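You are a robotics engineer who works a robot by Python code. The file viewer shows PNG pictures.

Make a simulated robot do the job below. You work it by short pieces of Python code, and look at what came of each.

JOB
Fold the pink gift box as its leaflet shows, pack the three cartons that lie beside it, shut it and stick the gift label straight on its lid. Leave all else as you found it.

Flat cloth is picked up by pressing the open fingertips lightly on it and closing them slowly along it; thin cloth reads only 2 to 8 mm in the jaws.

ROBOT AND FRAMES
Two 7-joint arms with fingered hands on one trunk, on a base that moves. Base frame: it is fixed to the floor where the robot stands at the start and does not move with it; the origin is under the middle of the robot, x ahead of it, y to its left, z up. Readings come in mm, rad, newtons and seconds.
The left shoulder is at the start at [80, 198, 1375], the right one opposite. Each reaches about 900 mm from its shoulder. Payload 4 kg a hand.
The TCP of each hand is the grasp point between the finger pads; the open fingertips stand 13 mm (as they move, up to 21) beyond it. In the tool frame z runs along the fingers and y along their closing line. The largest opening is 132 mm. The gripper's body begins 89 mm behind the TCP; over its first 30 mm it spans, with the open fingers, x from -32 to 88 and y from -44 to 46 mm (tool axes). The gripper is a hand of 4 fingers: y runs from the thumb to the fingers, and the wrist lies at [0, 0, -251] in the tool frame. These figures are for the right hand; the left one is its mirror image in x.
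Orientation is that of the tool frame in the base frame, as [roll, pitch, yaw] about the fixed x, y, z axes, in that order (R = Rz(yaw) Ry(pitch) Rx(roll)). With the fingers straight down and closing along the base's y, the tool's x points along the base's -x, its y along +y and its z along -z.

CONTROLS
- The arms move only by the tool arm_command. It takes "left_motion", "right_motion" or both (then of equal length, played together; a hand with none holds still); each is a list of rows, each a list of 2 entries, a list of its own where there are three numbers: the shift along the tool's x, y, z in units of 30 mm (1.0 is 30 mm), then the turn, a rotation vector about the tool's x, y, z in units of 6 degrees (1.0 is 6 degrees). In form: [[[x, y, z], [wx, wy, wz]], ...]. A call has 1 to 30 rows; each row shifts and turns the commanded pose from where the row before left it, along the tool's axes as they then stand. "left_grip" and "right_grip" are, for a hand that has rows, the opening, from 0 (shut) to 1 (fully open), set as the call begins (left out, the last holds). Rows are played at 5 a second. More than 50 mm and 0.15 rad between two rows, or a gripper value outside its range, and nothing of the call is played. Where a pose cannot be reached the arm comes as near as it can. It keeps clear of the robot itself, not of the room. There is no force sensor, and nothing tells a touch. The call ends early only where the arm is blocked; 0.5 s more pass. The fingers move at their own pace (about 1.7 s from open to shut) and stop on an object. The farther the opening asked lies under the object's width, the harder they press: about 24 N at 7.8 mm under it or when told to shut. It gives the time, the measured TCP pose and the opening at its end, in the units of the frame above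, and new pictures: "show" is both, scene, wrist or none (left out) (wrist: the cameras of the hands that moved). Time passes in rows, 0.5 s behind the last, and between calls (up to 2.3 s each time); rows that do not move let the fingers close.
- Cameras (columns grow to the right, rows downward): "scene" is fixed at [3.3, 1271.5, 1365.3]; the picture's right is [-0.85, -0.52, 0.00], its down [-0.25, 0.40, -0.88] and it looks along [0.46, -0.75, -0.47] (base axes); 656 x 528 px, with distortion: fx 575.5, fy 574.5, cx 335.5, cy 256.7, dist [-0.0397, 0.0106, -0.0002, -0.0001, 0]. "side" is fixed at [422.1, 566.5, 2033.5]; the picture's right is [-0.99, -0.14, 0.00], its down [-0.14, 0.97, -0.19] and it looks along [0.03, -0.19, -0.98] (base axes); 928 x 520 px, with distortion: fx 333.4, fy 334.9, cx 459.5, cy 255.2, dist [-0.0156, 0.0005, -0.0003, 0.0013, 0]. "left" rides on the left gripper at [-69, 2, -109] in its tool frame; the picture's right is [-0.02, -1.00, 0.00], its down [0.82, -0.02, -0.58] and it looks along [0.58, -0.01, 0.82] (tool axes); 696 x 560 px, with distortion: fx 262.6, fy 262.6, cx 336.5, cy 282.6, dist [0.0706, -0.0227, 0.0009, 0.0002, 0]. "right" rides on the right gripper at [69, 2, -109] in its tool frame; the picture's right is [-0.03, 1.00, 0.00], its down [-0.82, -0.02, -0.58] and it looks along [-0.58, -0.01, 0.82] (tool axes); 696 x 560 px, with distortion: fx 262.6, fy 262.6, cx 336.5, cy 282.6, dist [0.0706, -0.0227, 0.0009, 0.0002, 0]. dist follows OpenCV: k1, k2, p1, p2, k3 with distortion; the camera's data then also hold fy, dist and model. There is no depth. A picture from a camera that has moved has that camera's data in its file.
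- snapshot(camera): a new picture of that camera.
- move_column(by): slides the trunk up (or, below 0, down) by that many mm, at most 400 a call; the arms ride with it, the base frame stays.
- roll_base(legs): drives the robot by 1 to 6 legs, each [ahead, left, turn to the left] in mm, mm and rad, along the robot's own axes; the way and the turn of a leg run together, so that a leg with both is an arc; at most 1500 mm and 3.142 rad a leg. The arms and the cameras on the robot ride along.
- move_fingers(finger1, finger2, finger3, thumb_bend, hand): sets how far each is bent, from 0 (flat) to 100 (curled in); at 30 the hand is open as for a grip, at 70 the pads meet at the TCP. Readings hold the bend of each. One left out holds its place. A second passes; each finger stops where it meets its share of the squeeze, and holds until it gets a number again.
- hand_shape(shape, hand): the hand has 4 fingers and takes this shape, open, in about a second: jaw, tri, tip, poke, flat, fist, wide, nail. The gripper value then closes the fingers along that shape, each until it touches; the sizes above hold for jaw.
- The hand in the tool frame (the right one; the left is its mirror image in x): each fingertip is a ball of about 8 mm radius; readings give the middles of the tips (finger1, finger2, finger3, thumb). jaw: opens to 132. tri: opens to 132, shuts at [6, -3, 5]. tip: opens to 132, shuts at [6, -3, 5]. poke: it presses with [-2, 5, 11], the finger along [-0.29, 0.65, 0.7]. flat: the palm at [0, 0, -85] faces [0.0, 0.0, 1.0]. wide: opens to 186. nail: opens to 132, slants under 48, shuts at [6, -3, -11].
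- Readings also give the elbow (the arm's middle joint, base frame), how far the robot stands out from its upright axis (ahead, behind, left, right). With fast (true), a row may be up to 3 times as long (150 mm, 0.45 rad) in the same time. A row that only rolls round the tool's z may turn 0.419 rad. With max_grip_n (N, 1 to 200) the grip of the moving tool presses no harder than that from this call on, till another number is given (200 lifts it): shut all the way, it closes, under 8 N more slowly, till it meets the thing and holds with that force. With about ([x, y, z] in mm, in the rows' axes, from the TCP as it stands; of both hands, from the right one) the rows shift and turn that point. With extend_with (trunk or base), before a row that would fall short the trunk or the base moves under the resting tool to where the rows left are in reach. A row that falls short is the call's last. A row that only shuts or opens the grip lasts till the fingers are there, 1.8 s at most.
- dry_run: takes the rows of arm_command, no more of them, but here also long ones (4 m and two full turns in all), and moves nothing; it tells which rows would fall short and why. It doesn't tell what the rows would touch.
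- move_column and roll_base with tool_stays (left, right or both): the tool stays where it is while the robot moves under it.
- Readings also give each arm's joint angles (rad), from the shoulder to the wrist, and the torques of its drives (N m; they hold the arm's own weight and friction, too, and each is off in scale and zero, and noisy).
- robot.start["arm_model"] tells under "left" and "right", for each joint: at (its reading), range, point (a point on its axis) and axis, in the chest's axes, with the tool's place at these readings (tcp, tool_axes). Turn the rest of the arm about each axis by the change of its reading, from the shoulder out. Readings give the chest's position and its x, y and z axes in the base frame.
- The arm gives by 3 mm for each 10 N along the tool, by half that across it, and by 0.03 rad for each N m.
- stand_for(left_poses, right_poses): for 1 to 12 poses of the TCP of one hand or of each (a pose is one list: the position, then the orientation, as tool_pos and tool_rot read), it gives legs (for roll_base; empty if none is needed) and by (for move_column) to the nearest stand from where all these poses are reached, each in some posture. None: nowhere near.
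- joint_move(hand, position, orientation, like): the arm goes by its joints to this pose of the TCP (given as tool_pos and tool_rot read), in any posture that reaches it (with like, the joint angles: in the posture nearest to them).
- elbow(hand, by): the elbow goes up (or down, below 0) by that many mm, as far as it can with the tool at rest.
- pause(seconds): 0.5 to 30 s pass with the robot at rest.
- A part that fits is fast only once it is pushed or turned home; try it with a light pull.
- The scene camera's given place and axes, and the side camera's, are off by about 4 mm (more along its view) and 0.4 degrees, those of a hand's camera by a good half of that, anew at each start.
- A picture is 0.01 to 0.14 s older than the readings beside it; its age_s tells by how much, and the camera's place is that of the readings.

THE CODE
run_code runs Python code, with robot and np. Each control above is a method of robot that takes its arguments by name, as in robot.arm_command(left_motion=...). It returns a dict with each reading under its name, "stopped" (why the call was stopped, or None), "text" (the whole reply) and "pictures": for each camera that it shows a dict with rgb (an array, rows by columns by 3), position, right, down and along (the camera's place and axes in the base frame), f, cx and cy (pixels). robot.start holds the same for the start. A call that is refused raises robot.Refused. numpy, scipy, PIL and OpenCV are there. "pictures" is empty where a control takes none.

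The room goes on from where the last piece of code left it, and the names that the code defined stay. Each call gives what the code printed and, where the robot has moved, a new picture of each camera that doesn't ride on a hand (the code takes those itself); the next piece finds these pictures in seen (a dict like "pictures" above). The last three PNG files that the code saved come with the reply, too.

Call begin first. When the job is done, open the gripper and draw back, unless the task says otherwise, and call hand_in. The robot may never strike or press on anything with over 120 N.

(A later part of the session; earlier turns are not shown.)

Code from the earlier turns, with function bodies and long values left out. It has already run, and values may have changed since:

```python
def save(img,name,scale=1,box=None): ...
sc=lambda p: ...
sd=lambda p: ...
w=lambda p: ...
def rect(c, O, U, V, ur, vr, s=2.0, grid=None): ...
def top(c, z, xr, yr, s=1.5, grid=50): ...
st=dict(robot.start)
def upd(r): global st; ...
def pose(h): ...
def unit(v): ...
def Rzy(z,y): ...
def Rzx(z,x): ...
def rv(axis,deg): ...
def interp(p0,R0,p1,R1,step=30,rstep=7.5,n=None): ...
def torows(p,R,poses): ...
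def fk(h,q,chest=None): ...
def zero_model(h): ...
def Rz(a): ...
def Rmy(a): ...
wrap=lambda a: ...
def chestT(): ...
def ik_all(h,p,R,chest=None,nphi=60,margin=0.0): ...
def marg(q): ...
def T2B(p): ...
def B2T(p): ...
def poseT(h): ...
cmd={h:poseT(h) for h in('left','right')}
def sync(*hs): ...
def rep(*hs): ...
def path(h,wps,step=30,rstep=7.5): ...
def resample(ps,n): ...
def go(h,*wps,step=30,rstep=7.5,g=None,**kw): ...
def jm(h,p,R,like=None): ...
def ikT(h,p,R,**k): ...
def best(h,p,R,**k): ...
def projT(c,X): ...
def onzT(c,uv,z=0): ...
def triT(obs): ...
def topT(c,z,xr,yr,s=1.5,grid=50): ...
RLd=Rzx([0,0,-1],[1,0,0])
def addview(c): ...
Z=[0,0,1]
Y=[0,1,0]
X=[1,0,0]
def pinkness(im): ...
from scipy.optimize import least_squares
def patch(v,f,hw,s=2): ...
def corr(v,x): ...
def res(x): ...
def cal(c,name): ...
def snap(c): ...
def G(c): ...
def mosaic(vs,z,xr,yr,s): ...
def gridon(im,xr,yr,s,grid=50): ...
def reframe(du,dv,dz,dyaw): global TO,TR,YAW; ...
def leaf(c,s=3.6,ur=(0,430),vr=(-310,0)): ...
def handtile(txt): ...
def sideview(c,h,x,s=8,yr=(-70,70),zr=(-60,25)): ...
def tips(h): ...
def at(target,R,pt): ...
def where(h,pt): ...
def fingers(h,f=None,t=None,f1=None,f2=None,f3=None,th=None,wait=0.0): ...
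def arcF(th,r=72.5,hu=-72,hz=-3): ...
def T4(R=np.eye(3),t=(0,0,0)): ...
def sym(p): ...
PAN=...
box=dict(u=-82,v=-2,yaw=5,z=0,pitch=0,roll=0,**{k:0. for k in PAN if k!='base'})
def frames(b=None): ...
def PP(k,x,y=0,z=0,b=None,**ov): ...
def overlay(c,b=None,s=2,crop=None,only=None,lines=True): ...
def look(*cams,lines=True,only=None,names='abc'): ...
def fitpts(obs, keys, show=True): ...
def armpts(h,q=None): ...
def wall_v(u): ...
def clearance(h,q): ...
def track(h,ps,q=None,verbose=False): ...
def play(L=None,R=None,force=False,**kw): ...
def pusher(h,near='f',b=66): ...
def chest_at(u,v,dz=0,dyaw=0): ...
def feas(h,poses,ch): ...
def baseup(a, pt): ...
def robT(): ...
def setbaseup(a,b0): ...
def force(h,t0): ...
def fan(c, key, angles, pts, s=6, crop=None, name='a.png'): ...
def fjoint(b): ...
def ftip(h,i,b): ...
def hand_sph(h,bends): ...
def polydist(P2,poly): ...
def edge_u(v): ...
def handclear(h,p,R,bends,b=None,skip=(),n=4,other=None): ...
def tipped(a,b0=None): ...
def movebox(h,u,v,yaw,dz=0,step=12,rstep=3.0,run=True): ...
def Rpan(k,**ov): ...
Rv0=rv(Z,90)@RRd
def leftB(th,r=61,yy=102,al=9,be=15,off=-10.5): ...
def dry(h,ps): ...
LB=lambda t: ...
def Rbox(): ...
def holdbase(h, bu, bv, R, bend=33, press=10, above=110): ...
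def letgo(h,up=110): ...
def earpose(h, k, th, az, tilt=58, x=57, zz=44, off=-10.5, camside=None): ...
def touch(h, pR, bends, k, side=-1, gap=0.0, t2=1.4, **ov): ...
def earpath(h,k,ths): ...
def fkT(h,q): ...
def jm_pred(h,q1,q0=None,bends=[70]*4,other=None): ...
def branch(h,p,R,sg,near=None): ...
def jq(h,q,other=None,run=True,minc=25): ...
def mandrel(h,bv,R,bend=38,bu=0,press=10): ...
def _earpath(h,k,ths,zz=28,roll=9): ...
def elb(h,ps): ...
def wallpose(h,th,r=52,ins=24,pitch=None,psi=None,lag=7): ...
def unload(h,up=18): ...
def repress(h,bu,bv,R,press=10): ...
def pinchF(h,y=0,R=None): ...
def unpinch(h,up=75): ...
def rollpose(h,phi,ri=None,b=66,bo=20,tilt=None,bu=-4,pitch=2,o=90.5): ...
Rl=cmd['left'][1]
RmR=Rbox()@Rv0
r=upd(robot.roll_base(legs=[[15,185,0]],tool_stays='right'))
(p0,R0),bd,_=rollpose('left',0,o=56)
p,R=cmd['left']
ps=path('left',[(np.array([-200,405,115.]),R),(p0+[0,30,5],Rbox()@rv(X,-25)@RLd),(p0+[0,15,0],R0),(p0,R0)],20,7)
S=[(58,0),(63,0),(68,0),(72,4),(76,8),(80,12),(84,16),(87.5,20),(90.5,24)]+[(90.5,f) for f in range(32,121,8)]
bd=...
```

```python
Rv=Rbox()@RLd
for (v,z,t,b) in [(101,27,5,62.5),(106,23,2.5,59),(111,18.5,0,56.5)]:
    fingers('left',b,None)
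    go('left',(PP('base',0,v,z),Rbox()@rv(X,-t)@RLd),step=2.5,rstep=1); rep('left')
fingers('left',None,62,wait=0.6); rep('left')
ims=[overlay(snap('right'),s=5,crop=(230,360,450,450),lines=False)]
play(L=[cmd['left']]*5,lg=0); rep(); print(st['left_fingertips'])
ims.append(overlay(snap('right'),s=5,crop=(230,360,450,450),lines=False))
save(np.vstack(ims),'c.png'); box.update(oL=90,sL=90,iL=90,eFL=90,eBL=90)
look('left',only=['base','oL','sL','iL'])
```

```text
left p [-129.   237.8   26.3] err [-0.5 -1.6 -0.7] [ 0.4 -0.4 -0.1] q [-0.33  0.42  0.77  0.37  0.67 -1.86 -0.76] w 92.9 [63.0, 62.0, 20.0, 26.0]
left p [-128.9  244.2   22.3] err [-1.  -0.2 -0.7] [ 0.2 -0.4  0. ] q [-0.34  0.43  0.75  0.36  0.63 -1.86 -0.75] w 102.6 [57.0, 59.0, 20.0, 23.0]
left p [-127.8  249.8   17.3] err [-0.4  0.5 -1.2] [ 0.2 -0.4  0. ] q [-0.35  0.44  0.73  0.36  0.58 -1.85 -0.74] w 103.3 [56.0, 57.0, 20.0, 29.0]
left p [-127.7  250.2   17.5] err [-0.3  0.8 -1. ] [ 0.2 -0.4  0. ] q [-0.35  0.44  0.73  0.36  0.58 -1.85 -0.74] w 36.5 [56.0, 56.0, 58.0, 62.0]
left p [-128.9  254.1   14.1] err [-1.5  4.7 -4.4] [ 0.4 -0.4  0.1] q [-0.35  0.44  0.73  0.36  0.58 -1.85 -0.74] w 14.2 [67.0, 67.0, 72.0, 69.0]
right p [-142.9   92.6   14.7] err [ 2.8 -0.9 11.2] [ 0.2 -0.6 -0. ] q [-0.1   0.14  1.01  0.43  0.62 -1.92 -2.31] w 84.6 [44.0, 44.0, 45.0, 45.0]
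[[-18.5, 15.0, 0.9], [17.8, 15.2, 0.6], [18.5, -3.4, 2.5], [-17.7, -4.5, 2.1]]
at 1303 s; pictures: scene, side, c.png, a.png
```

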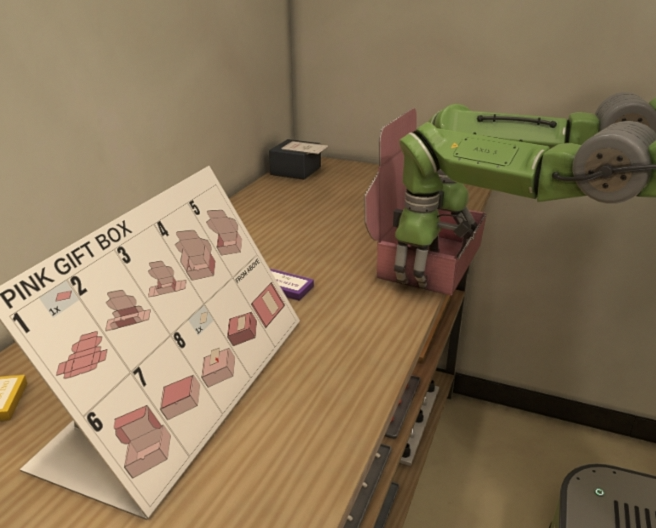

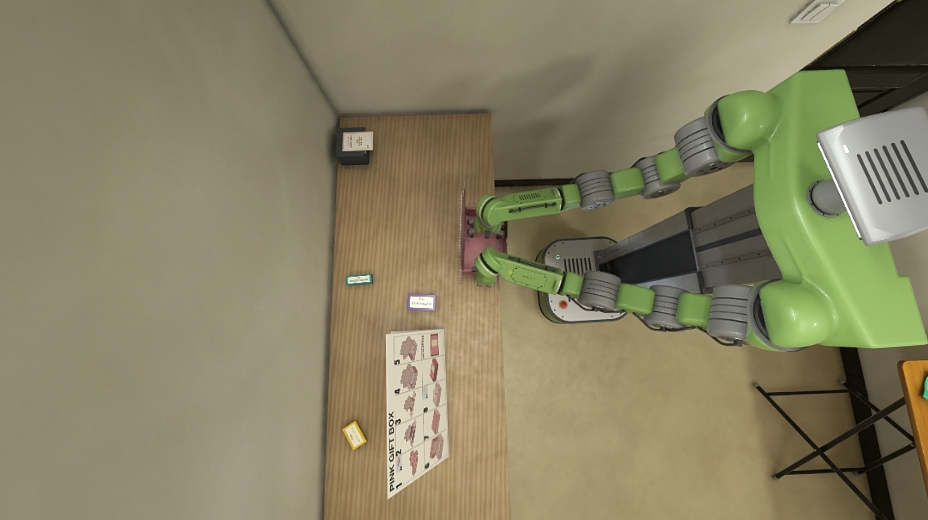

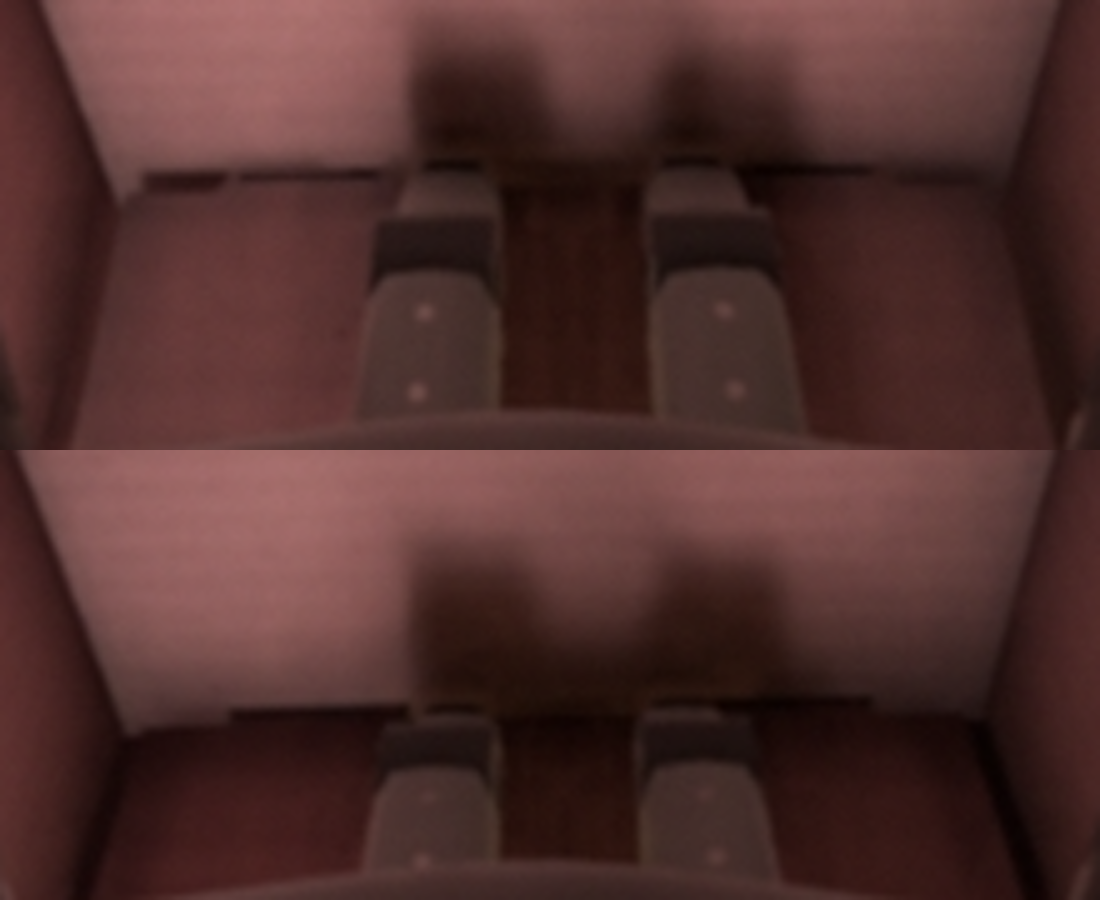

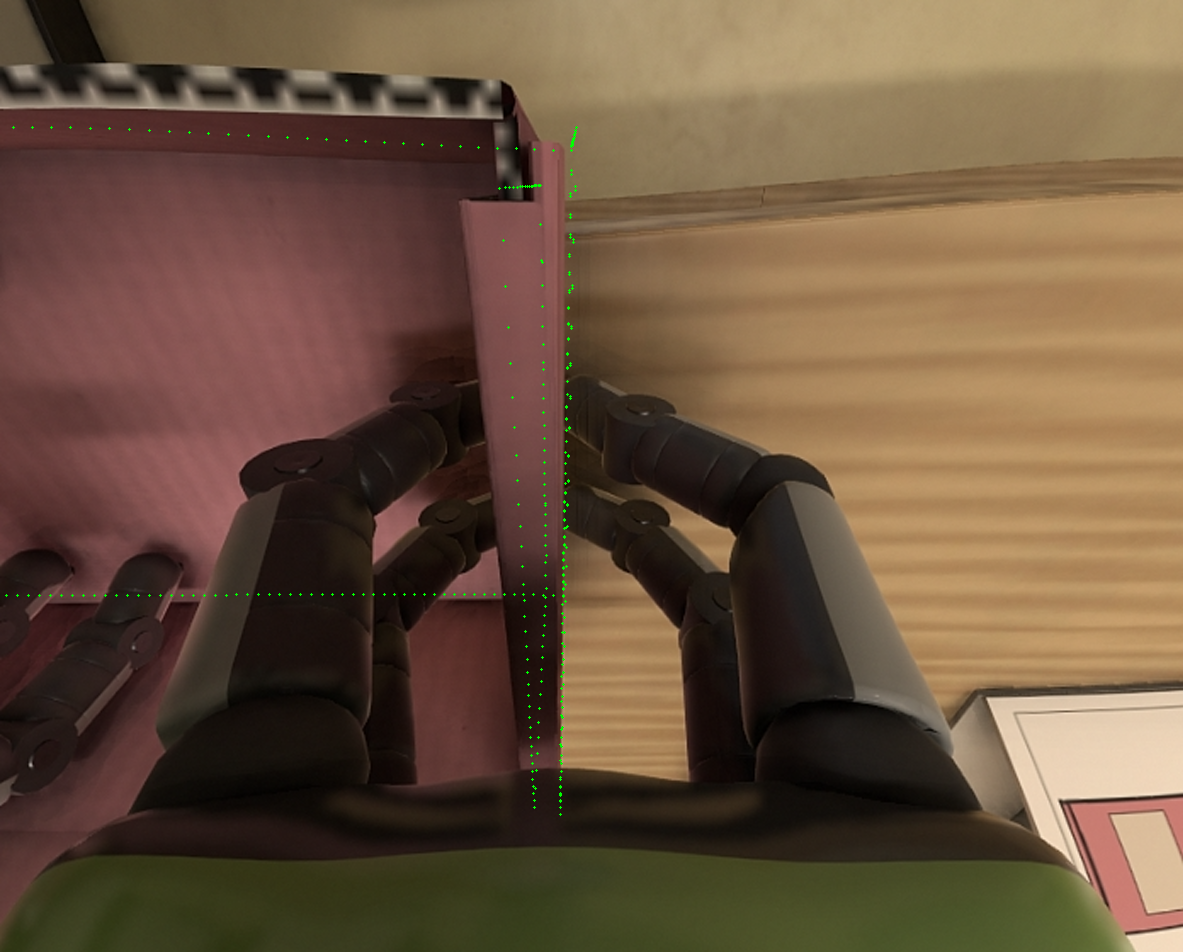

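```python
p,R=cmd['left']; go('left',(p+[0,2,-8],R),step=2); rep('left')
ims=[overlay(snap('right'),s=5,crop=(230,360,450,450),lines=False)]
upd(robot.pause(seconds=15))
p,R=cmd['left']; go('left',(p+[0,0,3],R),step=2)
play(L=[cmd['left']]*5,lg=0.2); rep('left')
go('left',(p+[0,0,8],R),step=3)
play(L=[cmd['left']]*5,lg=0.45); rep('left')
go('left',(p+[0,0,115],R),step=15)
ims.append(overlay(snap('right'),s=5,crop=(230,360,450,450),lines=False))
save(np.vstack(ims),'c.png')
letgo('right',112)
look('left','scene')
```

```text
left p [-127.   255.1   13.5] err [0.4 3.7 3. ] [ 0.2 -0.5  0.1] q [-0.34  0.45  0.72  0.36  0.57 -1.84 -0.76] w 12.0 [67.0, 67.0, 73.0, 71.0]
left p [-127.3  252.7   15.3] err [0.1 1.3 1.8] [-0.  -0.4 -0.2] q [-0.34  0.45  0.72  0.36  0.58 -1.84 -0.76] w 28.0 [60.0, 60.0, 62.0, 62.0]
left p [-127.5  251.4   17.8] err [-0.1  0.  -0.7] [ 0.  -0.5 -0. ] q [-0.35  0.44  0.74  0.36  0.58 -1.85 -0.74] w 58.0 [52.0, 52.0, 52.0, 53.0]
at 1330 s; pictures: scene, side, c.png, a.png, b.png
```

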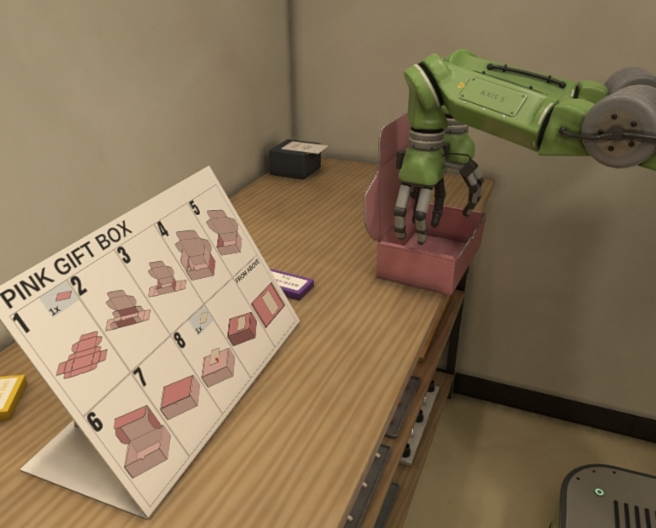

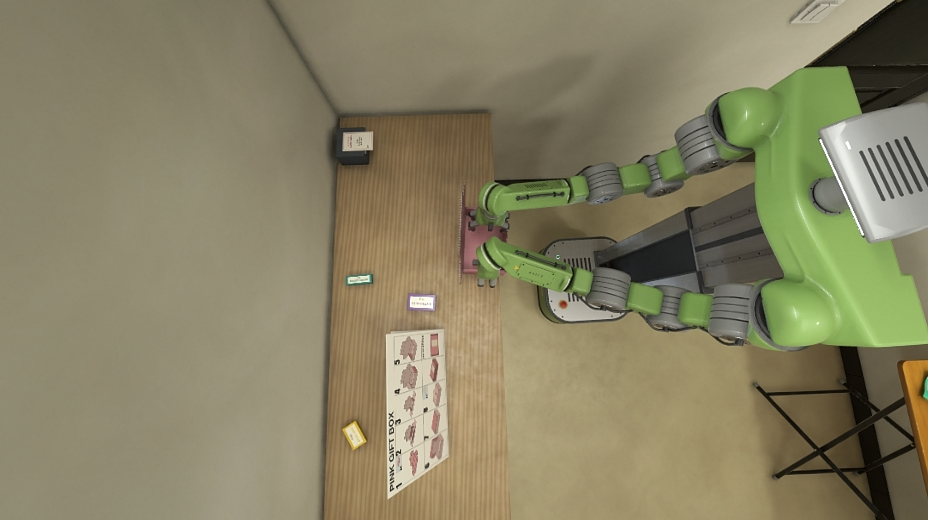

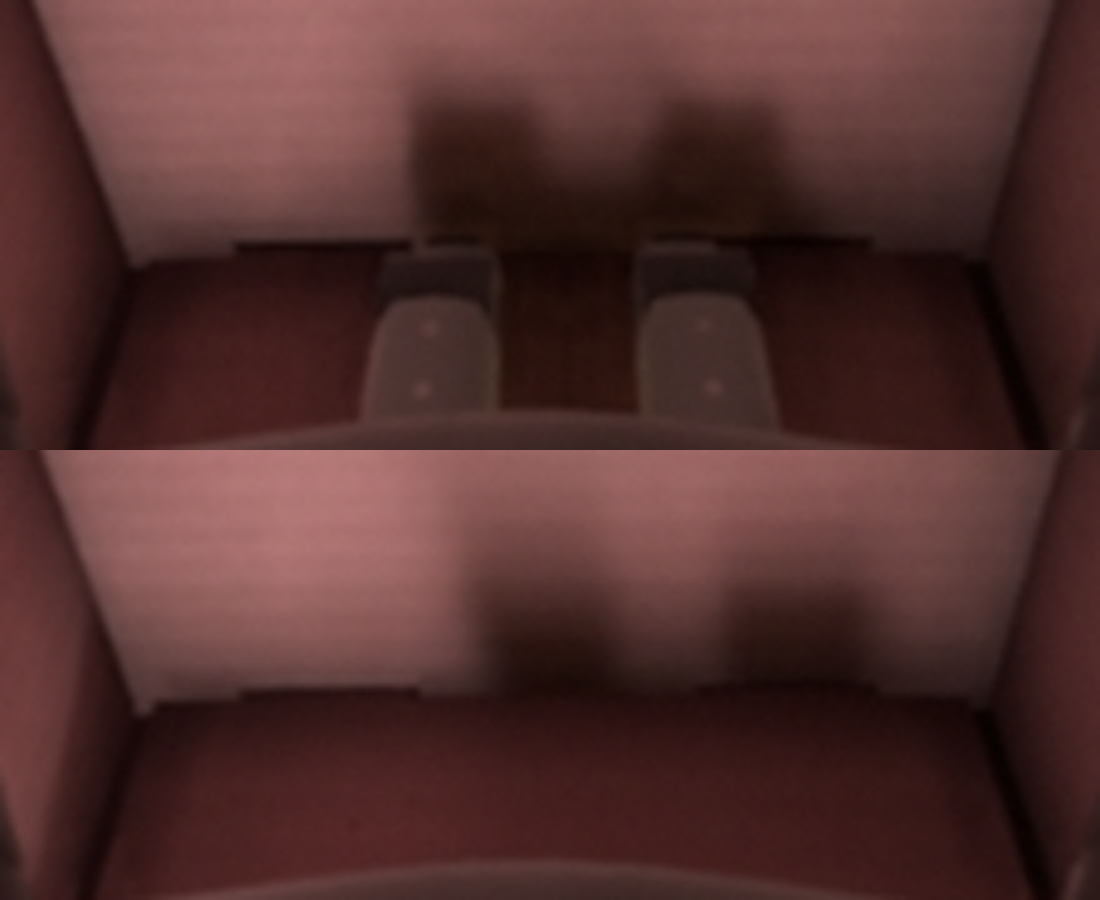

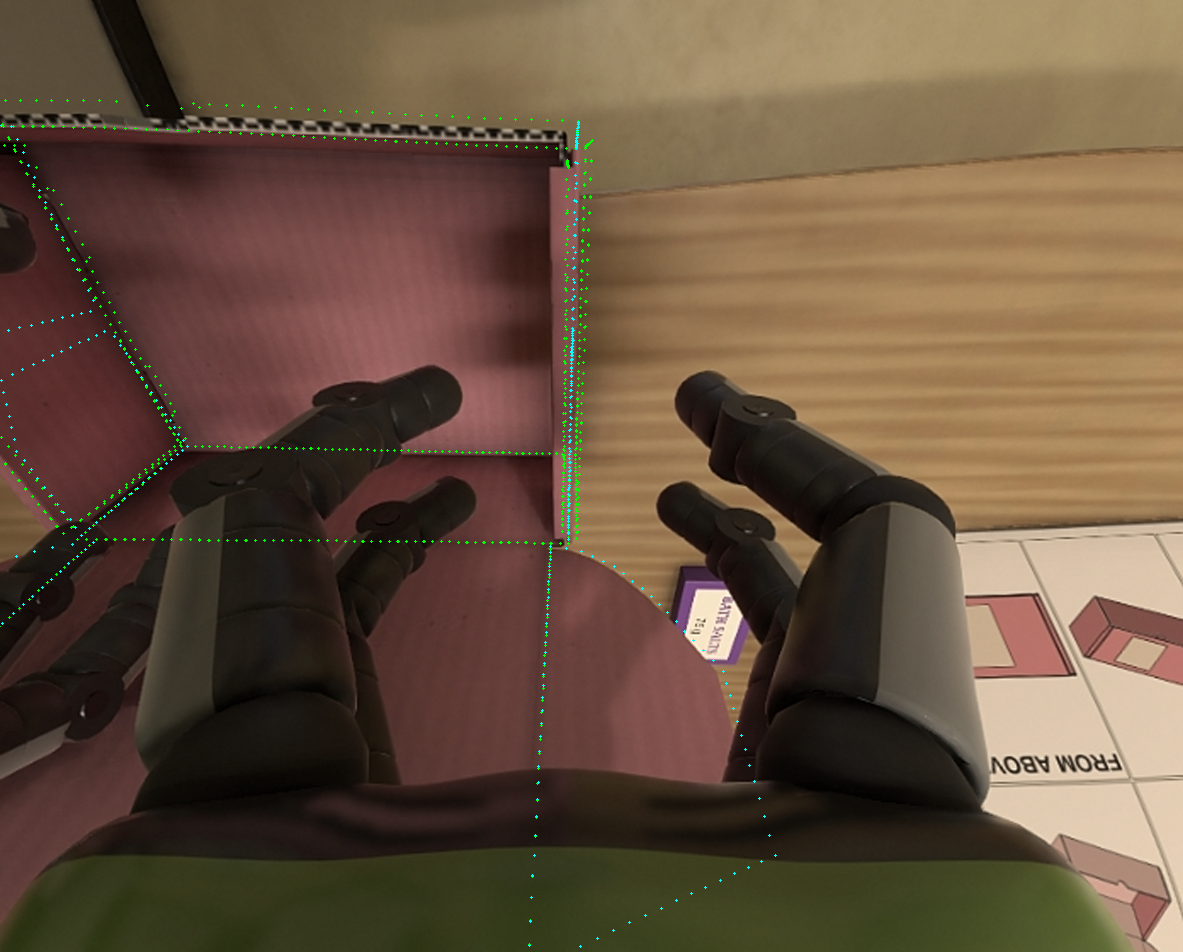

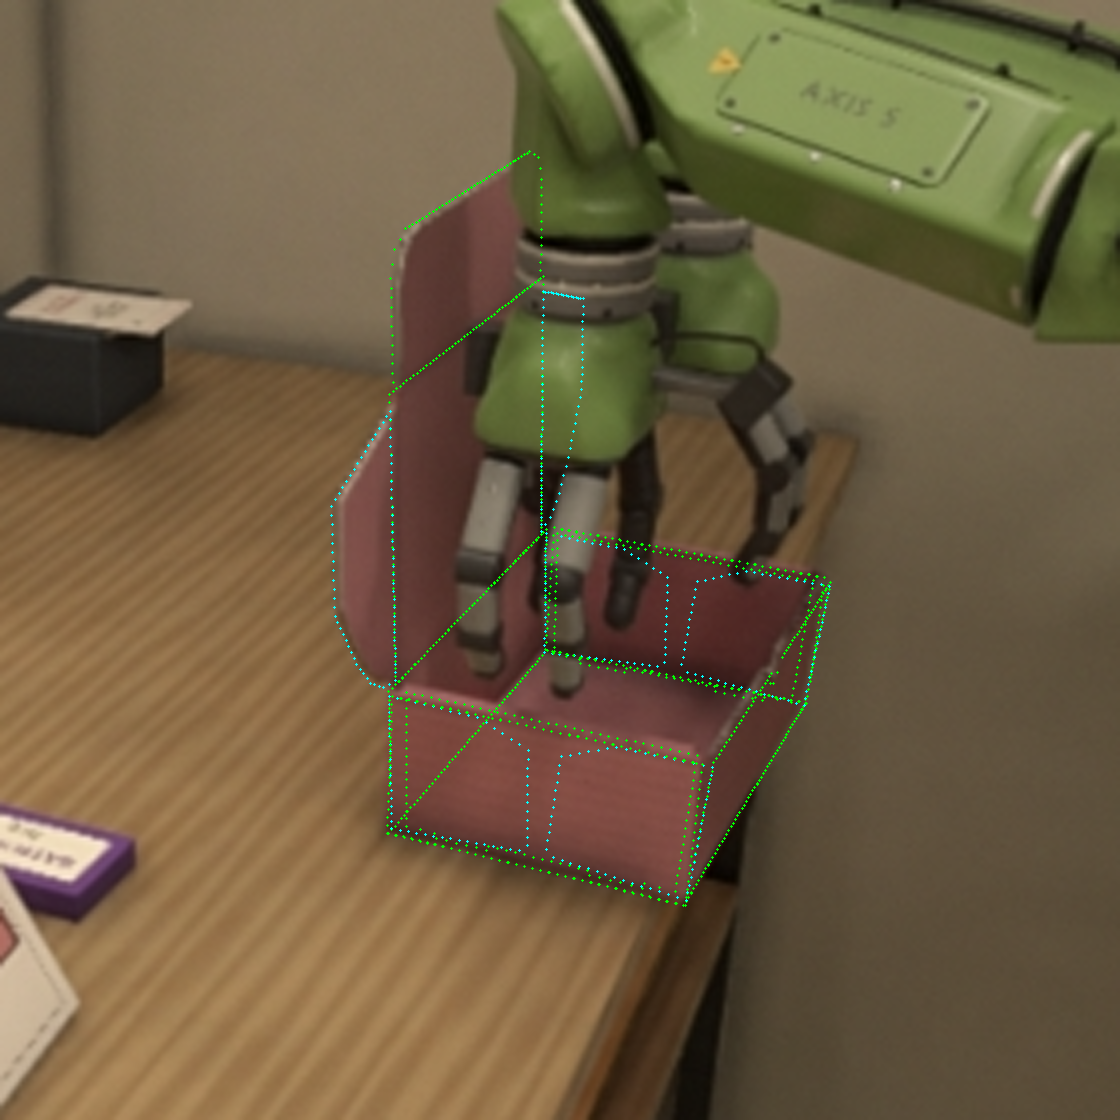

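```python
box.update(u=-138,v=138,F=88.5,B=87.5)
p,R=cmd['left']; go('left',(np.array([-130,370,150.]),R),step=25)
pinchF('right',0)
movebox('right',-98,85,0.0); rep('right')
unpinch('right',80)
look('scene','side','right')
```

```text
right p [-213.   146.3   52.7] err [ 0.3  0.4 -1.3] [-0.1 -0.1  0.3] q [-0.24 -0.22  1.39  0.48  0.67 -2.02 -2.12] w 0.0 [71.0, 70.0, 70.0, 70.0]
right p [-171.4   85.    50.7] err [ 2.3 -0.  -3.3] [0.3 0.1 0.2] q [-0.09 -0.05  1.25  0.45  0.67 -2.01 -2.38] w 0.0 [71.0, 71.0, 71.0, 70.0]
at 1342 s; pictures: scene, side, a.png, b.png, c.png
```

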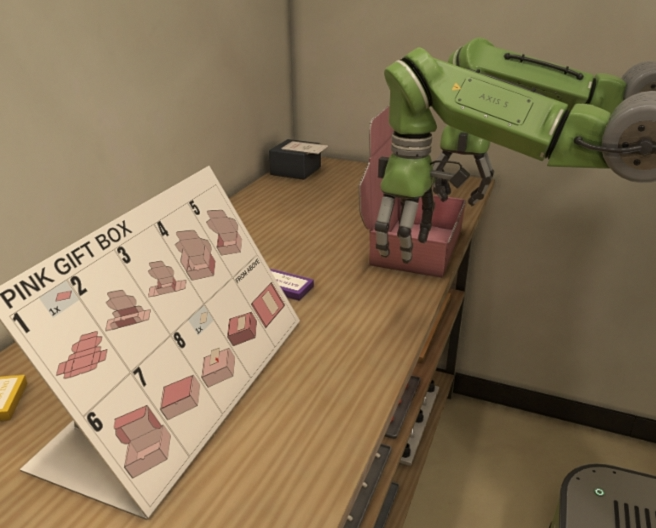

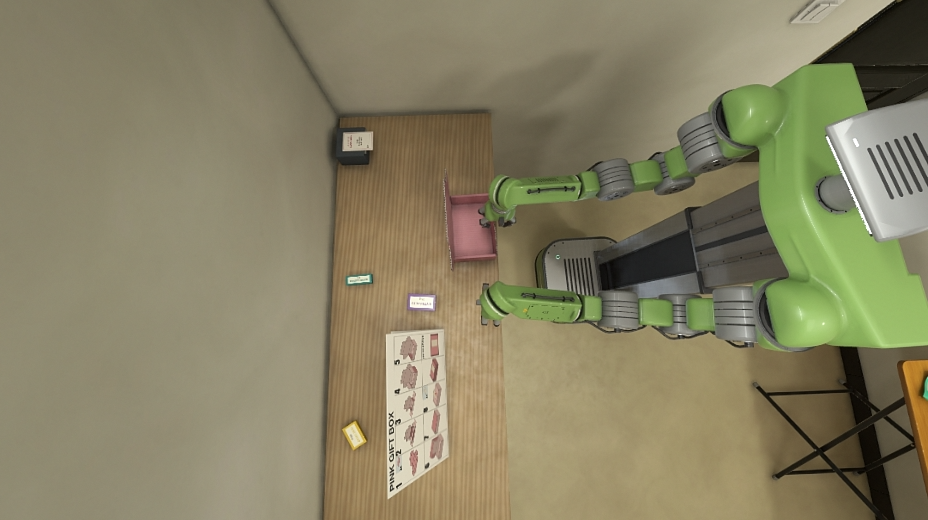

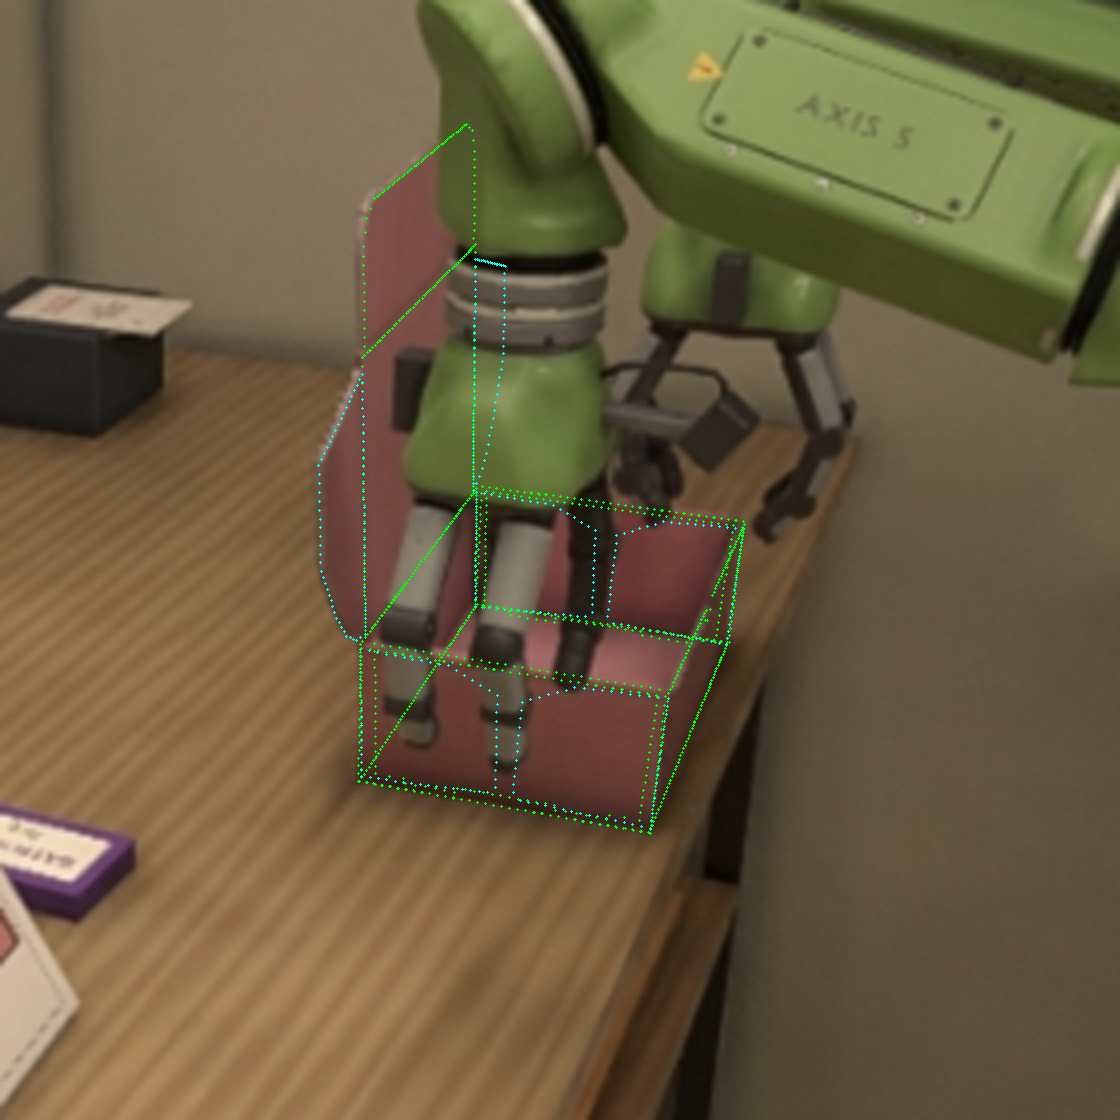

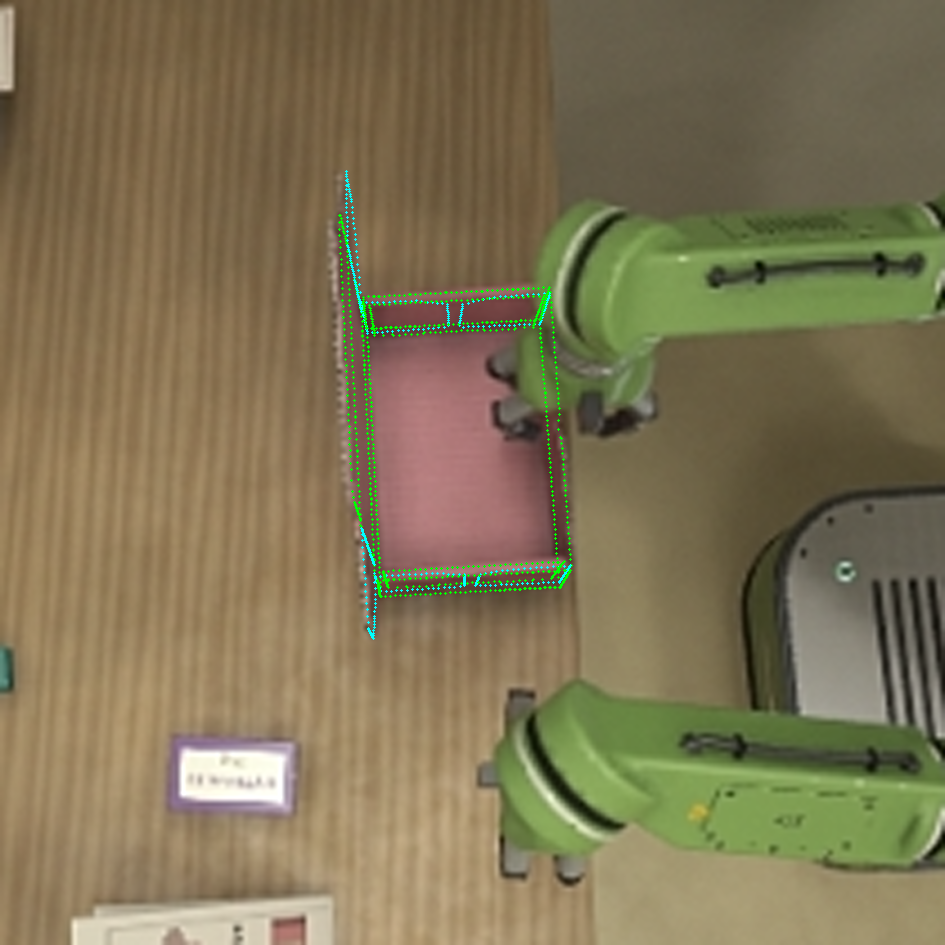

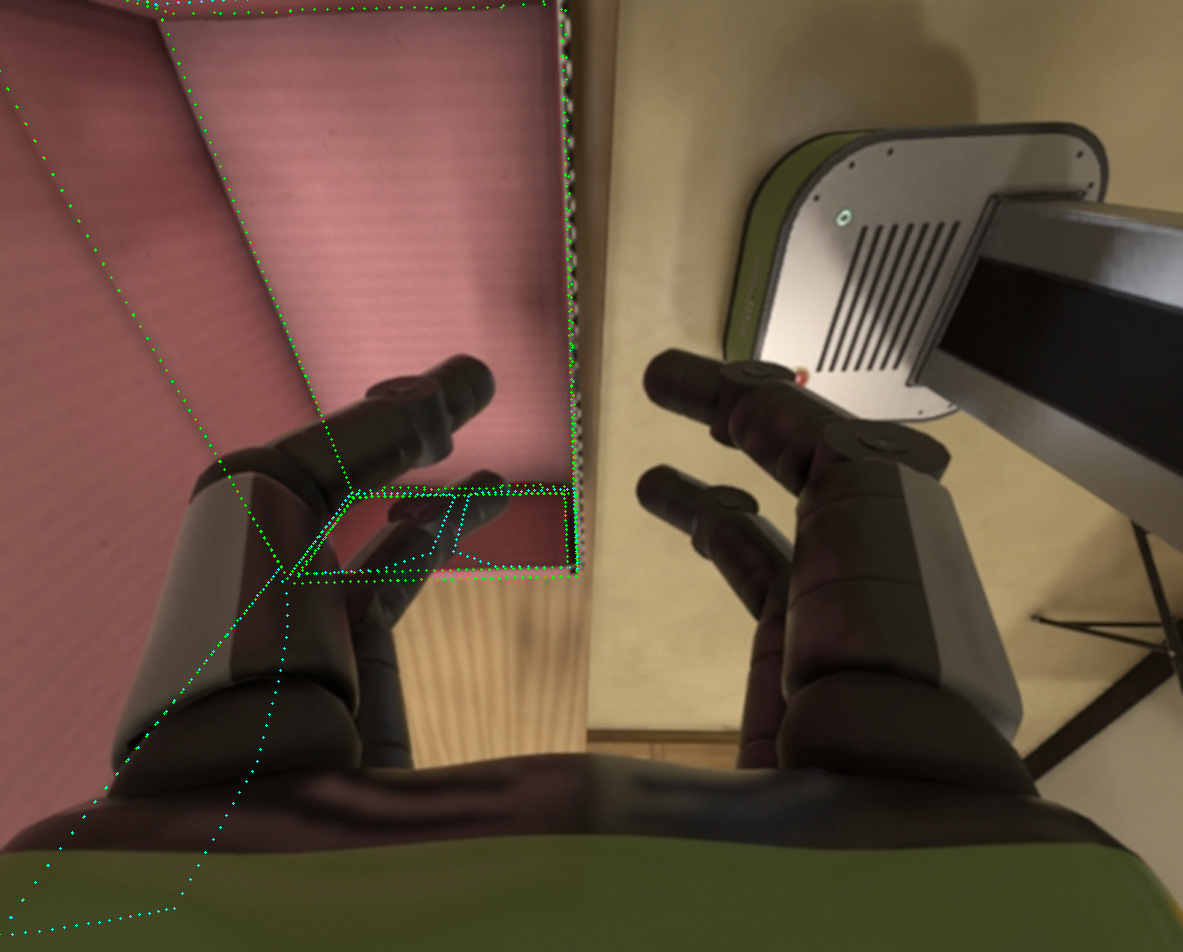

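```python
cS=snap('side'); cC=snap('scene'); cL=snap('left')
def crop(c,b,s): return overlay(c,s=s,crop=b,lines=False)
a=np.hstack([crop(cS,(400,282,444,322),10),crop(cS,(338,260,382,300),10),crop(cS,(332,414,376,454),10)])
b=np.hstack([crop(cC,(260,260,326,300),10),crop(cC,(0,365,66,425),10)[:400]])
save(np.vstack([a,b]),'a.png'); save(cL['rgb'],'b.png',1.7)
```

```text
at 1342 s; pictures: a.png, b.png
```

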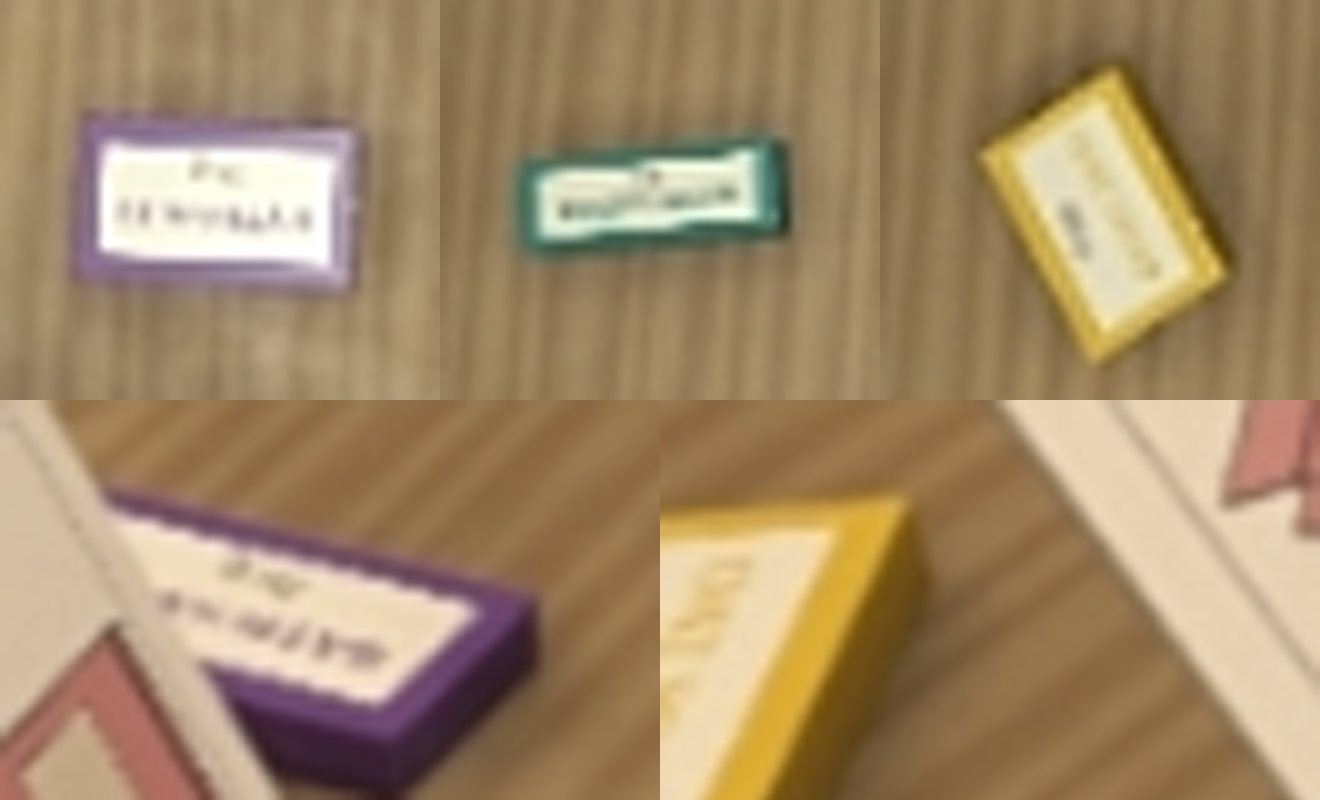

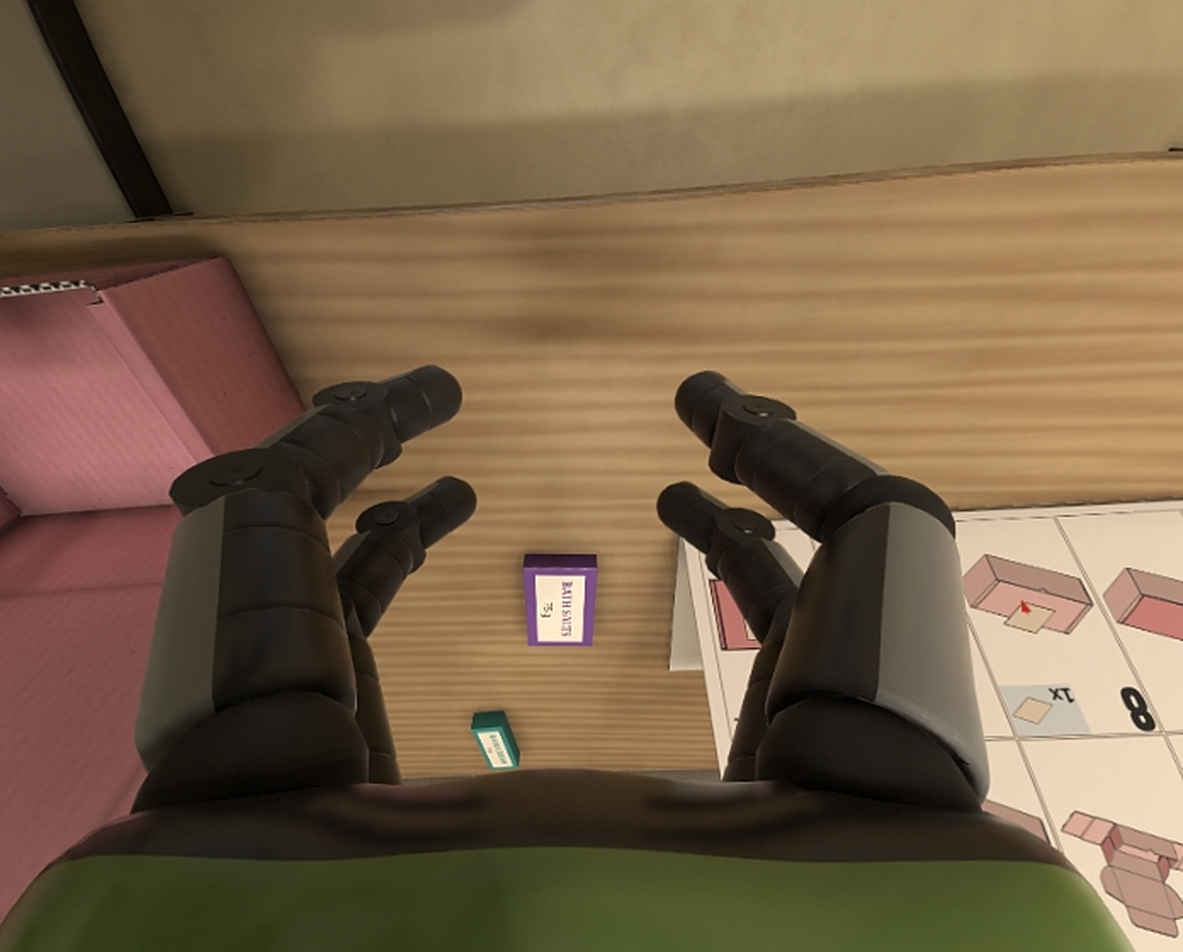

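```python
def cub(x):
    u,v,yaw,L,W,H=x; R=rv(Z,yaw)
    return {(a,b,c):np.array([u,v,-2.])+R@np.array([a*L/2,b*W/2,c*H]) for a in(-1,1) for b in(-1,1) for c in(0,1)}
def fitcub(obs,x0):
    f=lambda x:np.ravel([projT(c,cub(x)[k])[0]-np.array(uv) for c,k,uv in obs])
    r=least_squares(f,x0); print(r.x.round(1),r.fun.round(1)); return r.x
def px(x,y,ox,oy,s,x0,y0): return ((x-ox)/s+x0-.5,(y-oy)/s+y0-.5)
L17=lambda x,y:(x/1.7-.5+.3,y/1.7-.5+.3)
purple=fitcub([(cS,(1,-1,1),px(82,115,0,0,10,400,282)),(cS,(-1,-1,1),px(360,128,0,0,10,400,282)),(cS,(-1,1,1),px(352,292,0,0,10,400,282)),(cS,(1,1,1),px(76,280,0,0,10,400,282)),
 (cC,(-1,-1,1),px(538,592,0,400,10,260,260)),(cC,(-1,1,1),px(392,738,0,400,10,260,260)),(cC,(-1,1,0),px(395,800,0,400,10,260,260)),(cC,(-1,-1,0),px(538,655,0,400,10,260,260)),
 (cL,(-1,-1,1),L17(523.5,569)),(cL,(-1,1,1),L17(598,569)),(cL,(1,1,1),L17(592,645)),(cL,(1,-1,1),L17(528,645)),(cL,(-1,-1,0),L17(524,554)),(cL,(-1,1,0),L17(596,554))],[103,340,0,100,60,18])
green=fitcub([(cS,(1,-1,1),px(518,160,440,0,10,338,260)),(cS,(-1,-1,1),px(775,136,440,0,10,338,260)),(cS,(-1,1,1),px(782,236,440,0,10,338,260)),(cS,(1,1,1),px(527,256,440,0,10,338,260)),
 (cL,(-1,-1,1),L17(471,731)),(cL,(-1,1,1),L17(503,729)),(cL,(1,1,1),L17(516,767)),(cL,(1,-1,1),L17(488,769)),(cL,(-1,-1,0),L17(474,713)),(cL,(-1,1,0),L17(504,711))],[333,247,0,98,34,30])
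yellow=fitcub([(cS,(1,-1,1),px(1118,62,880,0,10,332,414)),(cS,(1,1,1),px(978,155,880,0,10,332,414)),(cS,(-1,1,1),px(1098,366,880,0,10,332,414)),(cS,(-1,-1,1),px(1230,274,880,0,10,332,414)),
 (cC,(1,-1,1),px(910,494,660,400,10,0,365)),(cC,(1,-1,0),px(932,580,660,400,10,0,365))],[350,780,-58,78,52,25])
print(robT())
```

```text
[103.9 340.7  -5.3  97.6  58.   16.3] [ 0.3 -0.2 -0.8 -0.5 -0.8 -0.7 -0.2 -0.6 -0.1 -0.1 -0.3 -0.3 -0.3  1.1  0.   1.  -0.5 -0.4 -0.5 -0.1  0.5  0.1  0.2 -0.1  0.3 -0.4  0.1 -0.2]
[330.7 245.4   1.5  89.1  34.1  19.7] [ 0.6 -0.8 -0.9 -0.4 -1.3 -1.1 -0.1 -1.2 -0.  -0.2 -0.2 -0.3  0.8  0.2  0.4  0.1  0.2 -0.8  0.6 -0.9]
[346.9 776.5 -58.7  79.7  51.4  16.3] [-1.2  0.3 -0.1  0.   0.1  0.  -0.2  0.   0.   0.3  0.6  0.2]
(array([-722.1,  235. ]), np.float64(0.2), -56.5)
at 1342 s; pictures: none, as the robot has not moved
```

```python
def ubase(v,psi,m=40):
    a=np.radians(abs(psi)); return edge_u(v)-m-(155*np.cos(a)+125*np.sin(a)+120)
RAD=np.array([0,80,80,75,55,60,45])
def armsph(h,q):
    A=armpts(h,q); S=[]
    for i in range(1,len(A)-1):
        for t in np.linspace(0,1,5): S.append([*(A[i]*(1-t)+A[i+1]*t),RAD[i]*(1-t)+RAD[i+1]*t])
    return np.array(S)
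def leafd(W):
    # distance to the leaflet (a ridge tent)
    poly=[(27,0),(177,265),(215,0)]
    d2=polydist(np.c_[W[:,0],W[:,2]],poly); dv=np.maximum(np.maximum(440-W[:,1],W[:,1]-866),0)
    return np.hypot(np.maximum(d2,0),dv)
def boxd(W):
    d=np.full(len(W),1e9)
    for k,M in frames().items():
        Lc=(W-M[:3,3])@M[:3,:3]; d=np.minimum(d,np.hypot(polydist(Lc[:,:2],PAN[k][3]),Lc[:,2]))
    return d
def evalpose(h,p,R,ch,bends=[45]*4):
    Q=ikT(h,p,R,chest=ch,nphi=24)
    if not len(Q): return None
    old=(st['chest position'],st['chest axes']); st['chest position'],st['chest axes']=ch[0],ch[1].T
    q=Q[np.argmax(marg(Q))]; S=armsph(h,q); A=armpts(h,q)
    st['chest position'],st['chest axes']=old
    Sx,_=hand_sph(h,bends); Hh=np.c_[Sx[:,:3]@R.T+p,Sx[:,3]]; S=np.vstack([S,Hh])
    return round(float(marg(q)),2),round((leafd(S[:,:3])-S[:,3]).min()),round((boxd(S[:,:3])-S[:,3]).min()),round(np.linalg.norm(p-R[:,2]*251-A[1]))
def grasp(x,al,z=15,flip=0): 
    R=rv(Z,x[2]+flip)@rv(Y,-al)@RLd; return np.array([x[0],x[1],z]),R
print(armpts('left').round())
for psi in (-45,-60,-75):
  for v in (330,400):
    for dz in (-100,-170):
      ch=chest_at(ubase(v,psi),v,dz,psi)
      print(psi,v,dz,round(ubase(v,psi)),[evalpose('left',*grasp(green,al),ch) for al in (0,8,16)],evalpose('left',*grasp(purple,0),ch),evalpose('left',PP('base',0,0,20),RLd,ch))
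```

```text
[[-640.  434.  616.]
 [-640.  434.  515.]
 [-605.  430.  351.]
 [-435.  408.  367.]
 [-333.  395.  355.]
 [-132.  370.  402.]
 [-132.  370.  332.]]
-45 330 -100 -540 [None, None, None] (0.56, 28, 57, 499) (0.52, 308, 7, 457)
-45 330 -170 -540 [None, None, (0.17, 111, 71, 646)] (0.3, 28, 52, 474) (0.3, 301, 7, 431)
-45 400 -100 -538 [None, None, None] (0.56, 28, 71, 512) (0.56, 297, 7, 509)
-45 400 -170 -538 [None, None, None] (0.31, 28, 71, 488) (0.3, 277, 7, 486)
-60 330 -100 -528 [None, None, (0.54, 119, 33, 629)] (0.56, 28, 47, 469) (0.36, 308, 7, 405)
-60 330 -170 -528 [None, (0.3, 113, 45, 639), (0.44, 116, 3, 608)] (0.3, 28, 40, 443) (0.13, 308, 7, 375)
-60 400 -100 -526 [None, None, (0.37, 105, 76, 644)] (0.56, 28, 61, 476) (0.51, 299, 7, 455)
-60 400 -170 -526 [None, None, (0.57, 98, 25, 624)] (0.3, 28, 57, 450) (0.29, 280, 7, 428)
-75 330 -100 -503 [None, (0.5, 126, 20, 626), (0.67, 128, -8, 597)] (0.47, 28, 30, 447) (0.32, 308, 7, 355)
-75 330 -170 -503 [(0.3, 124, 25, 640), (0.45, 124, -36, 606), (0.67, 127, -41, 575)] (0.29, 28, 21, 420) (0.08, 308, 7, 321)
-75 400 -100 -501 [None, (0.2, 110, 67, 635), (0.42, 111, 9, 606)] (0.51, 28, 50, 446) (0.35, 305, 7, 401)
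-75 400 -170 -501 [None, (0.45, 107, 17, 616), (0.73, 108, -13, 585)] (0.28, 28, 45, 418) (0.12, 286, 7, 371)
at 1342 s; pictures: none, as the robot has not moved
```

```python
def rollto(u,v,psi,stay=None,turnfirst=True):
    (u0,v0),p0,_=robT(); legs=[]; d=np.array([u-u0,v-v0,0.]); dp=np.radians(psi-p0)
    if turnfirst:
        if abs(dp)>0.01: legs.append([0,0,float(dp)])
        e=rv(Z,-psi)@d
        if np.linalg.norm(d)>3: legs.append([float(e[0]),float(e[1]),0])
    else:
        e=rv(Z,-p0)@d
        if np.linalg.norm(d)>3: legs.append([float(e[0]),float(e[1]),0])
        if abs(dp)>0.01: legs.append([0,0,float(dp)])
    r=upd(robot.roll_base(legs=legs,**({'tool_stays':stay} if stay else {}))); sync(); print(r['stopped'],robT())
    return r
for dz in (-90,-130):
  for psi,v in ((-45,360),(-45,400)):
    ch=chest_at(ubase(v,psi),v,dz,psi)
    print(psi,v,dz,round(ubase(v,psi)),[evalpose('left',*grasp(green,al,z=20),ch) for al in (24,30,36)],evalpose('left',*grasp(purple,0),ch),evalpose('left',PP('base',0,40,20),RLd,ch),evalpose('left',PP('base',0,40,120),RLd,ch))
pP,RP=grasp(purple,0)
go('right',(np.array([-255,-40,170.]),cmd['right'][1]),step=20)
go('left',(np.array([-60,355,125.]),RP),step=20,g=0.7); rep()
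rollto(-640,310,-25,'left'); rep()
```

```text
-45 360 -90 -539 [None, (0.36, 114, 44, 634), (0.32, 117, 31, 621)] (0.56, 28, 63, 507) (0.56, 271, 0, 454) (0.13, 294, 35, 417)
-45 400 -90 -538 [None, (0.24, 110, 73, 647), (0.44, 110, 38, 634)] (0.58, 28, 77, 516) (0.56, 271, 0, 483) (0.27, 294, 35, 448)
-45 360 -130 -539 [(0.4, 108, 38, 636), (0.42, 112, 25, 620), (0.41, 115, 14, 605)] (0.54, 28, 63, 492) (0.3, 271, 0, 437) None
-45 400 -130 -538 [None, (0.47, 104, 36, 633), (0.5, 108, 26, 619)] (0.56, 28, 71, 501) (0.38, 271, 0, 467) (0.02, 294, 35, 440)
left p [-59.8 354.4 125.5] err [ 0.2 -0.6  0.5] [ 0.3 -0.3 -0.2] q [-0.14  0.68  0.79  0.2   0.68 -2.04 -0.84] w 90.9 [42.0, 42.0, 42.0, 44.0]
right p [-252.9  -40.   168.2] err [ 2.1  0.  -1.8] [ 0.3 -0.   0.2] q [ 0.21 -0.44  1.68  0.75  1.12 -2.66 -2.23] w 40.4 [58.0, 58.0, 58.0, 58.0]
None (array([-641.5,  315.3]), np.float64(-25.0), -74.5)
left p [-59.7 355.5 126.3] err [0. 0. 0.] [0. 0. 0.] q [ 0.2  -0.27  1.68  0.39  0.8  -2.25 -0.62] w 90.9 [42.0, 42.0, 42.0, 44.0]
right p [-332.5 -135.3  167.8] err [0. 0. 0.] [0. 0. 0.] q [ 0.21 -0.43  1.68  0.75  1.12 -2.66 -2.23] w 40.4 [58.0, 58.0, 58.0, 58.0]
at 1352 s; pictures: scene, side
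```

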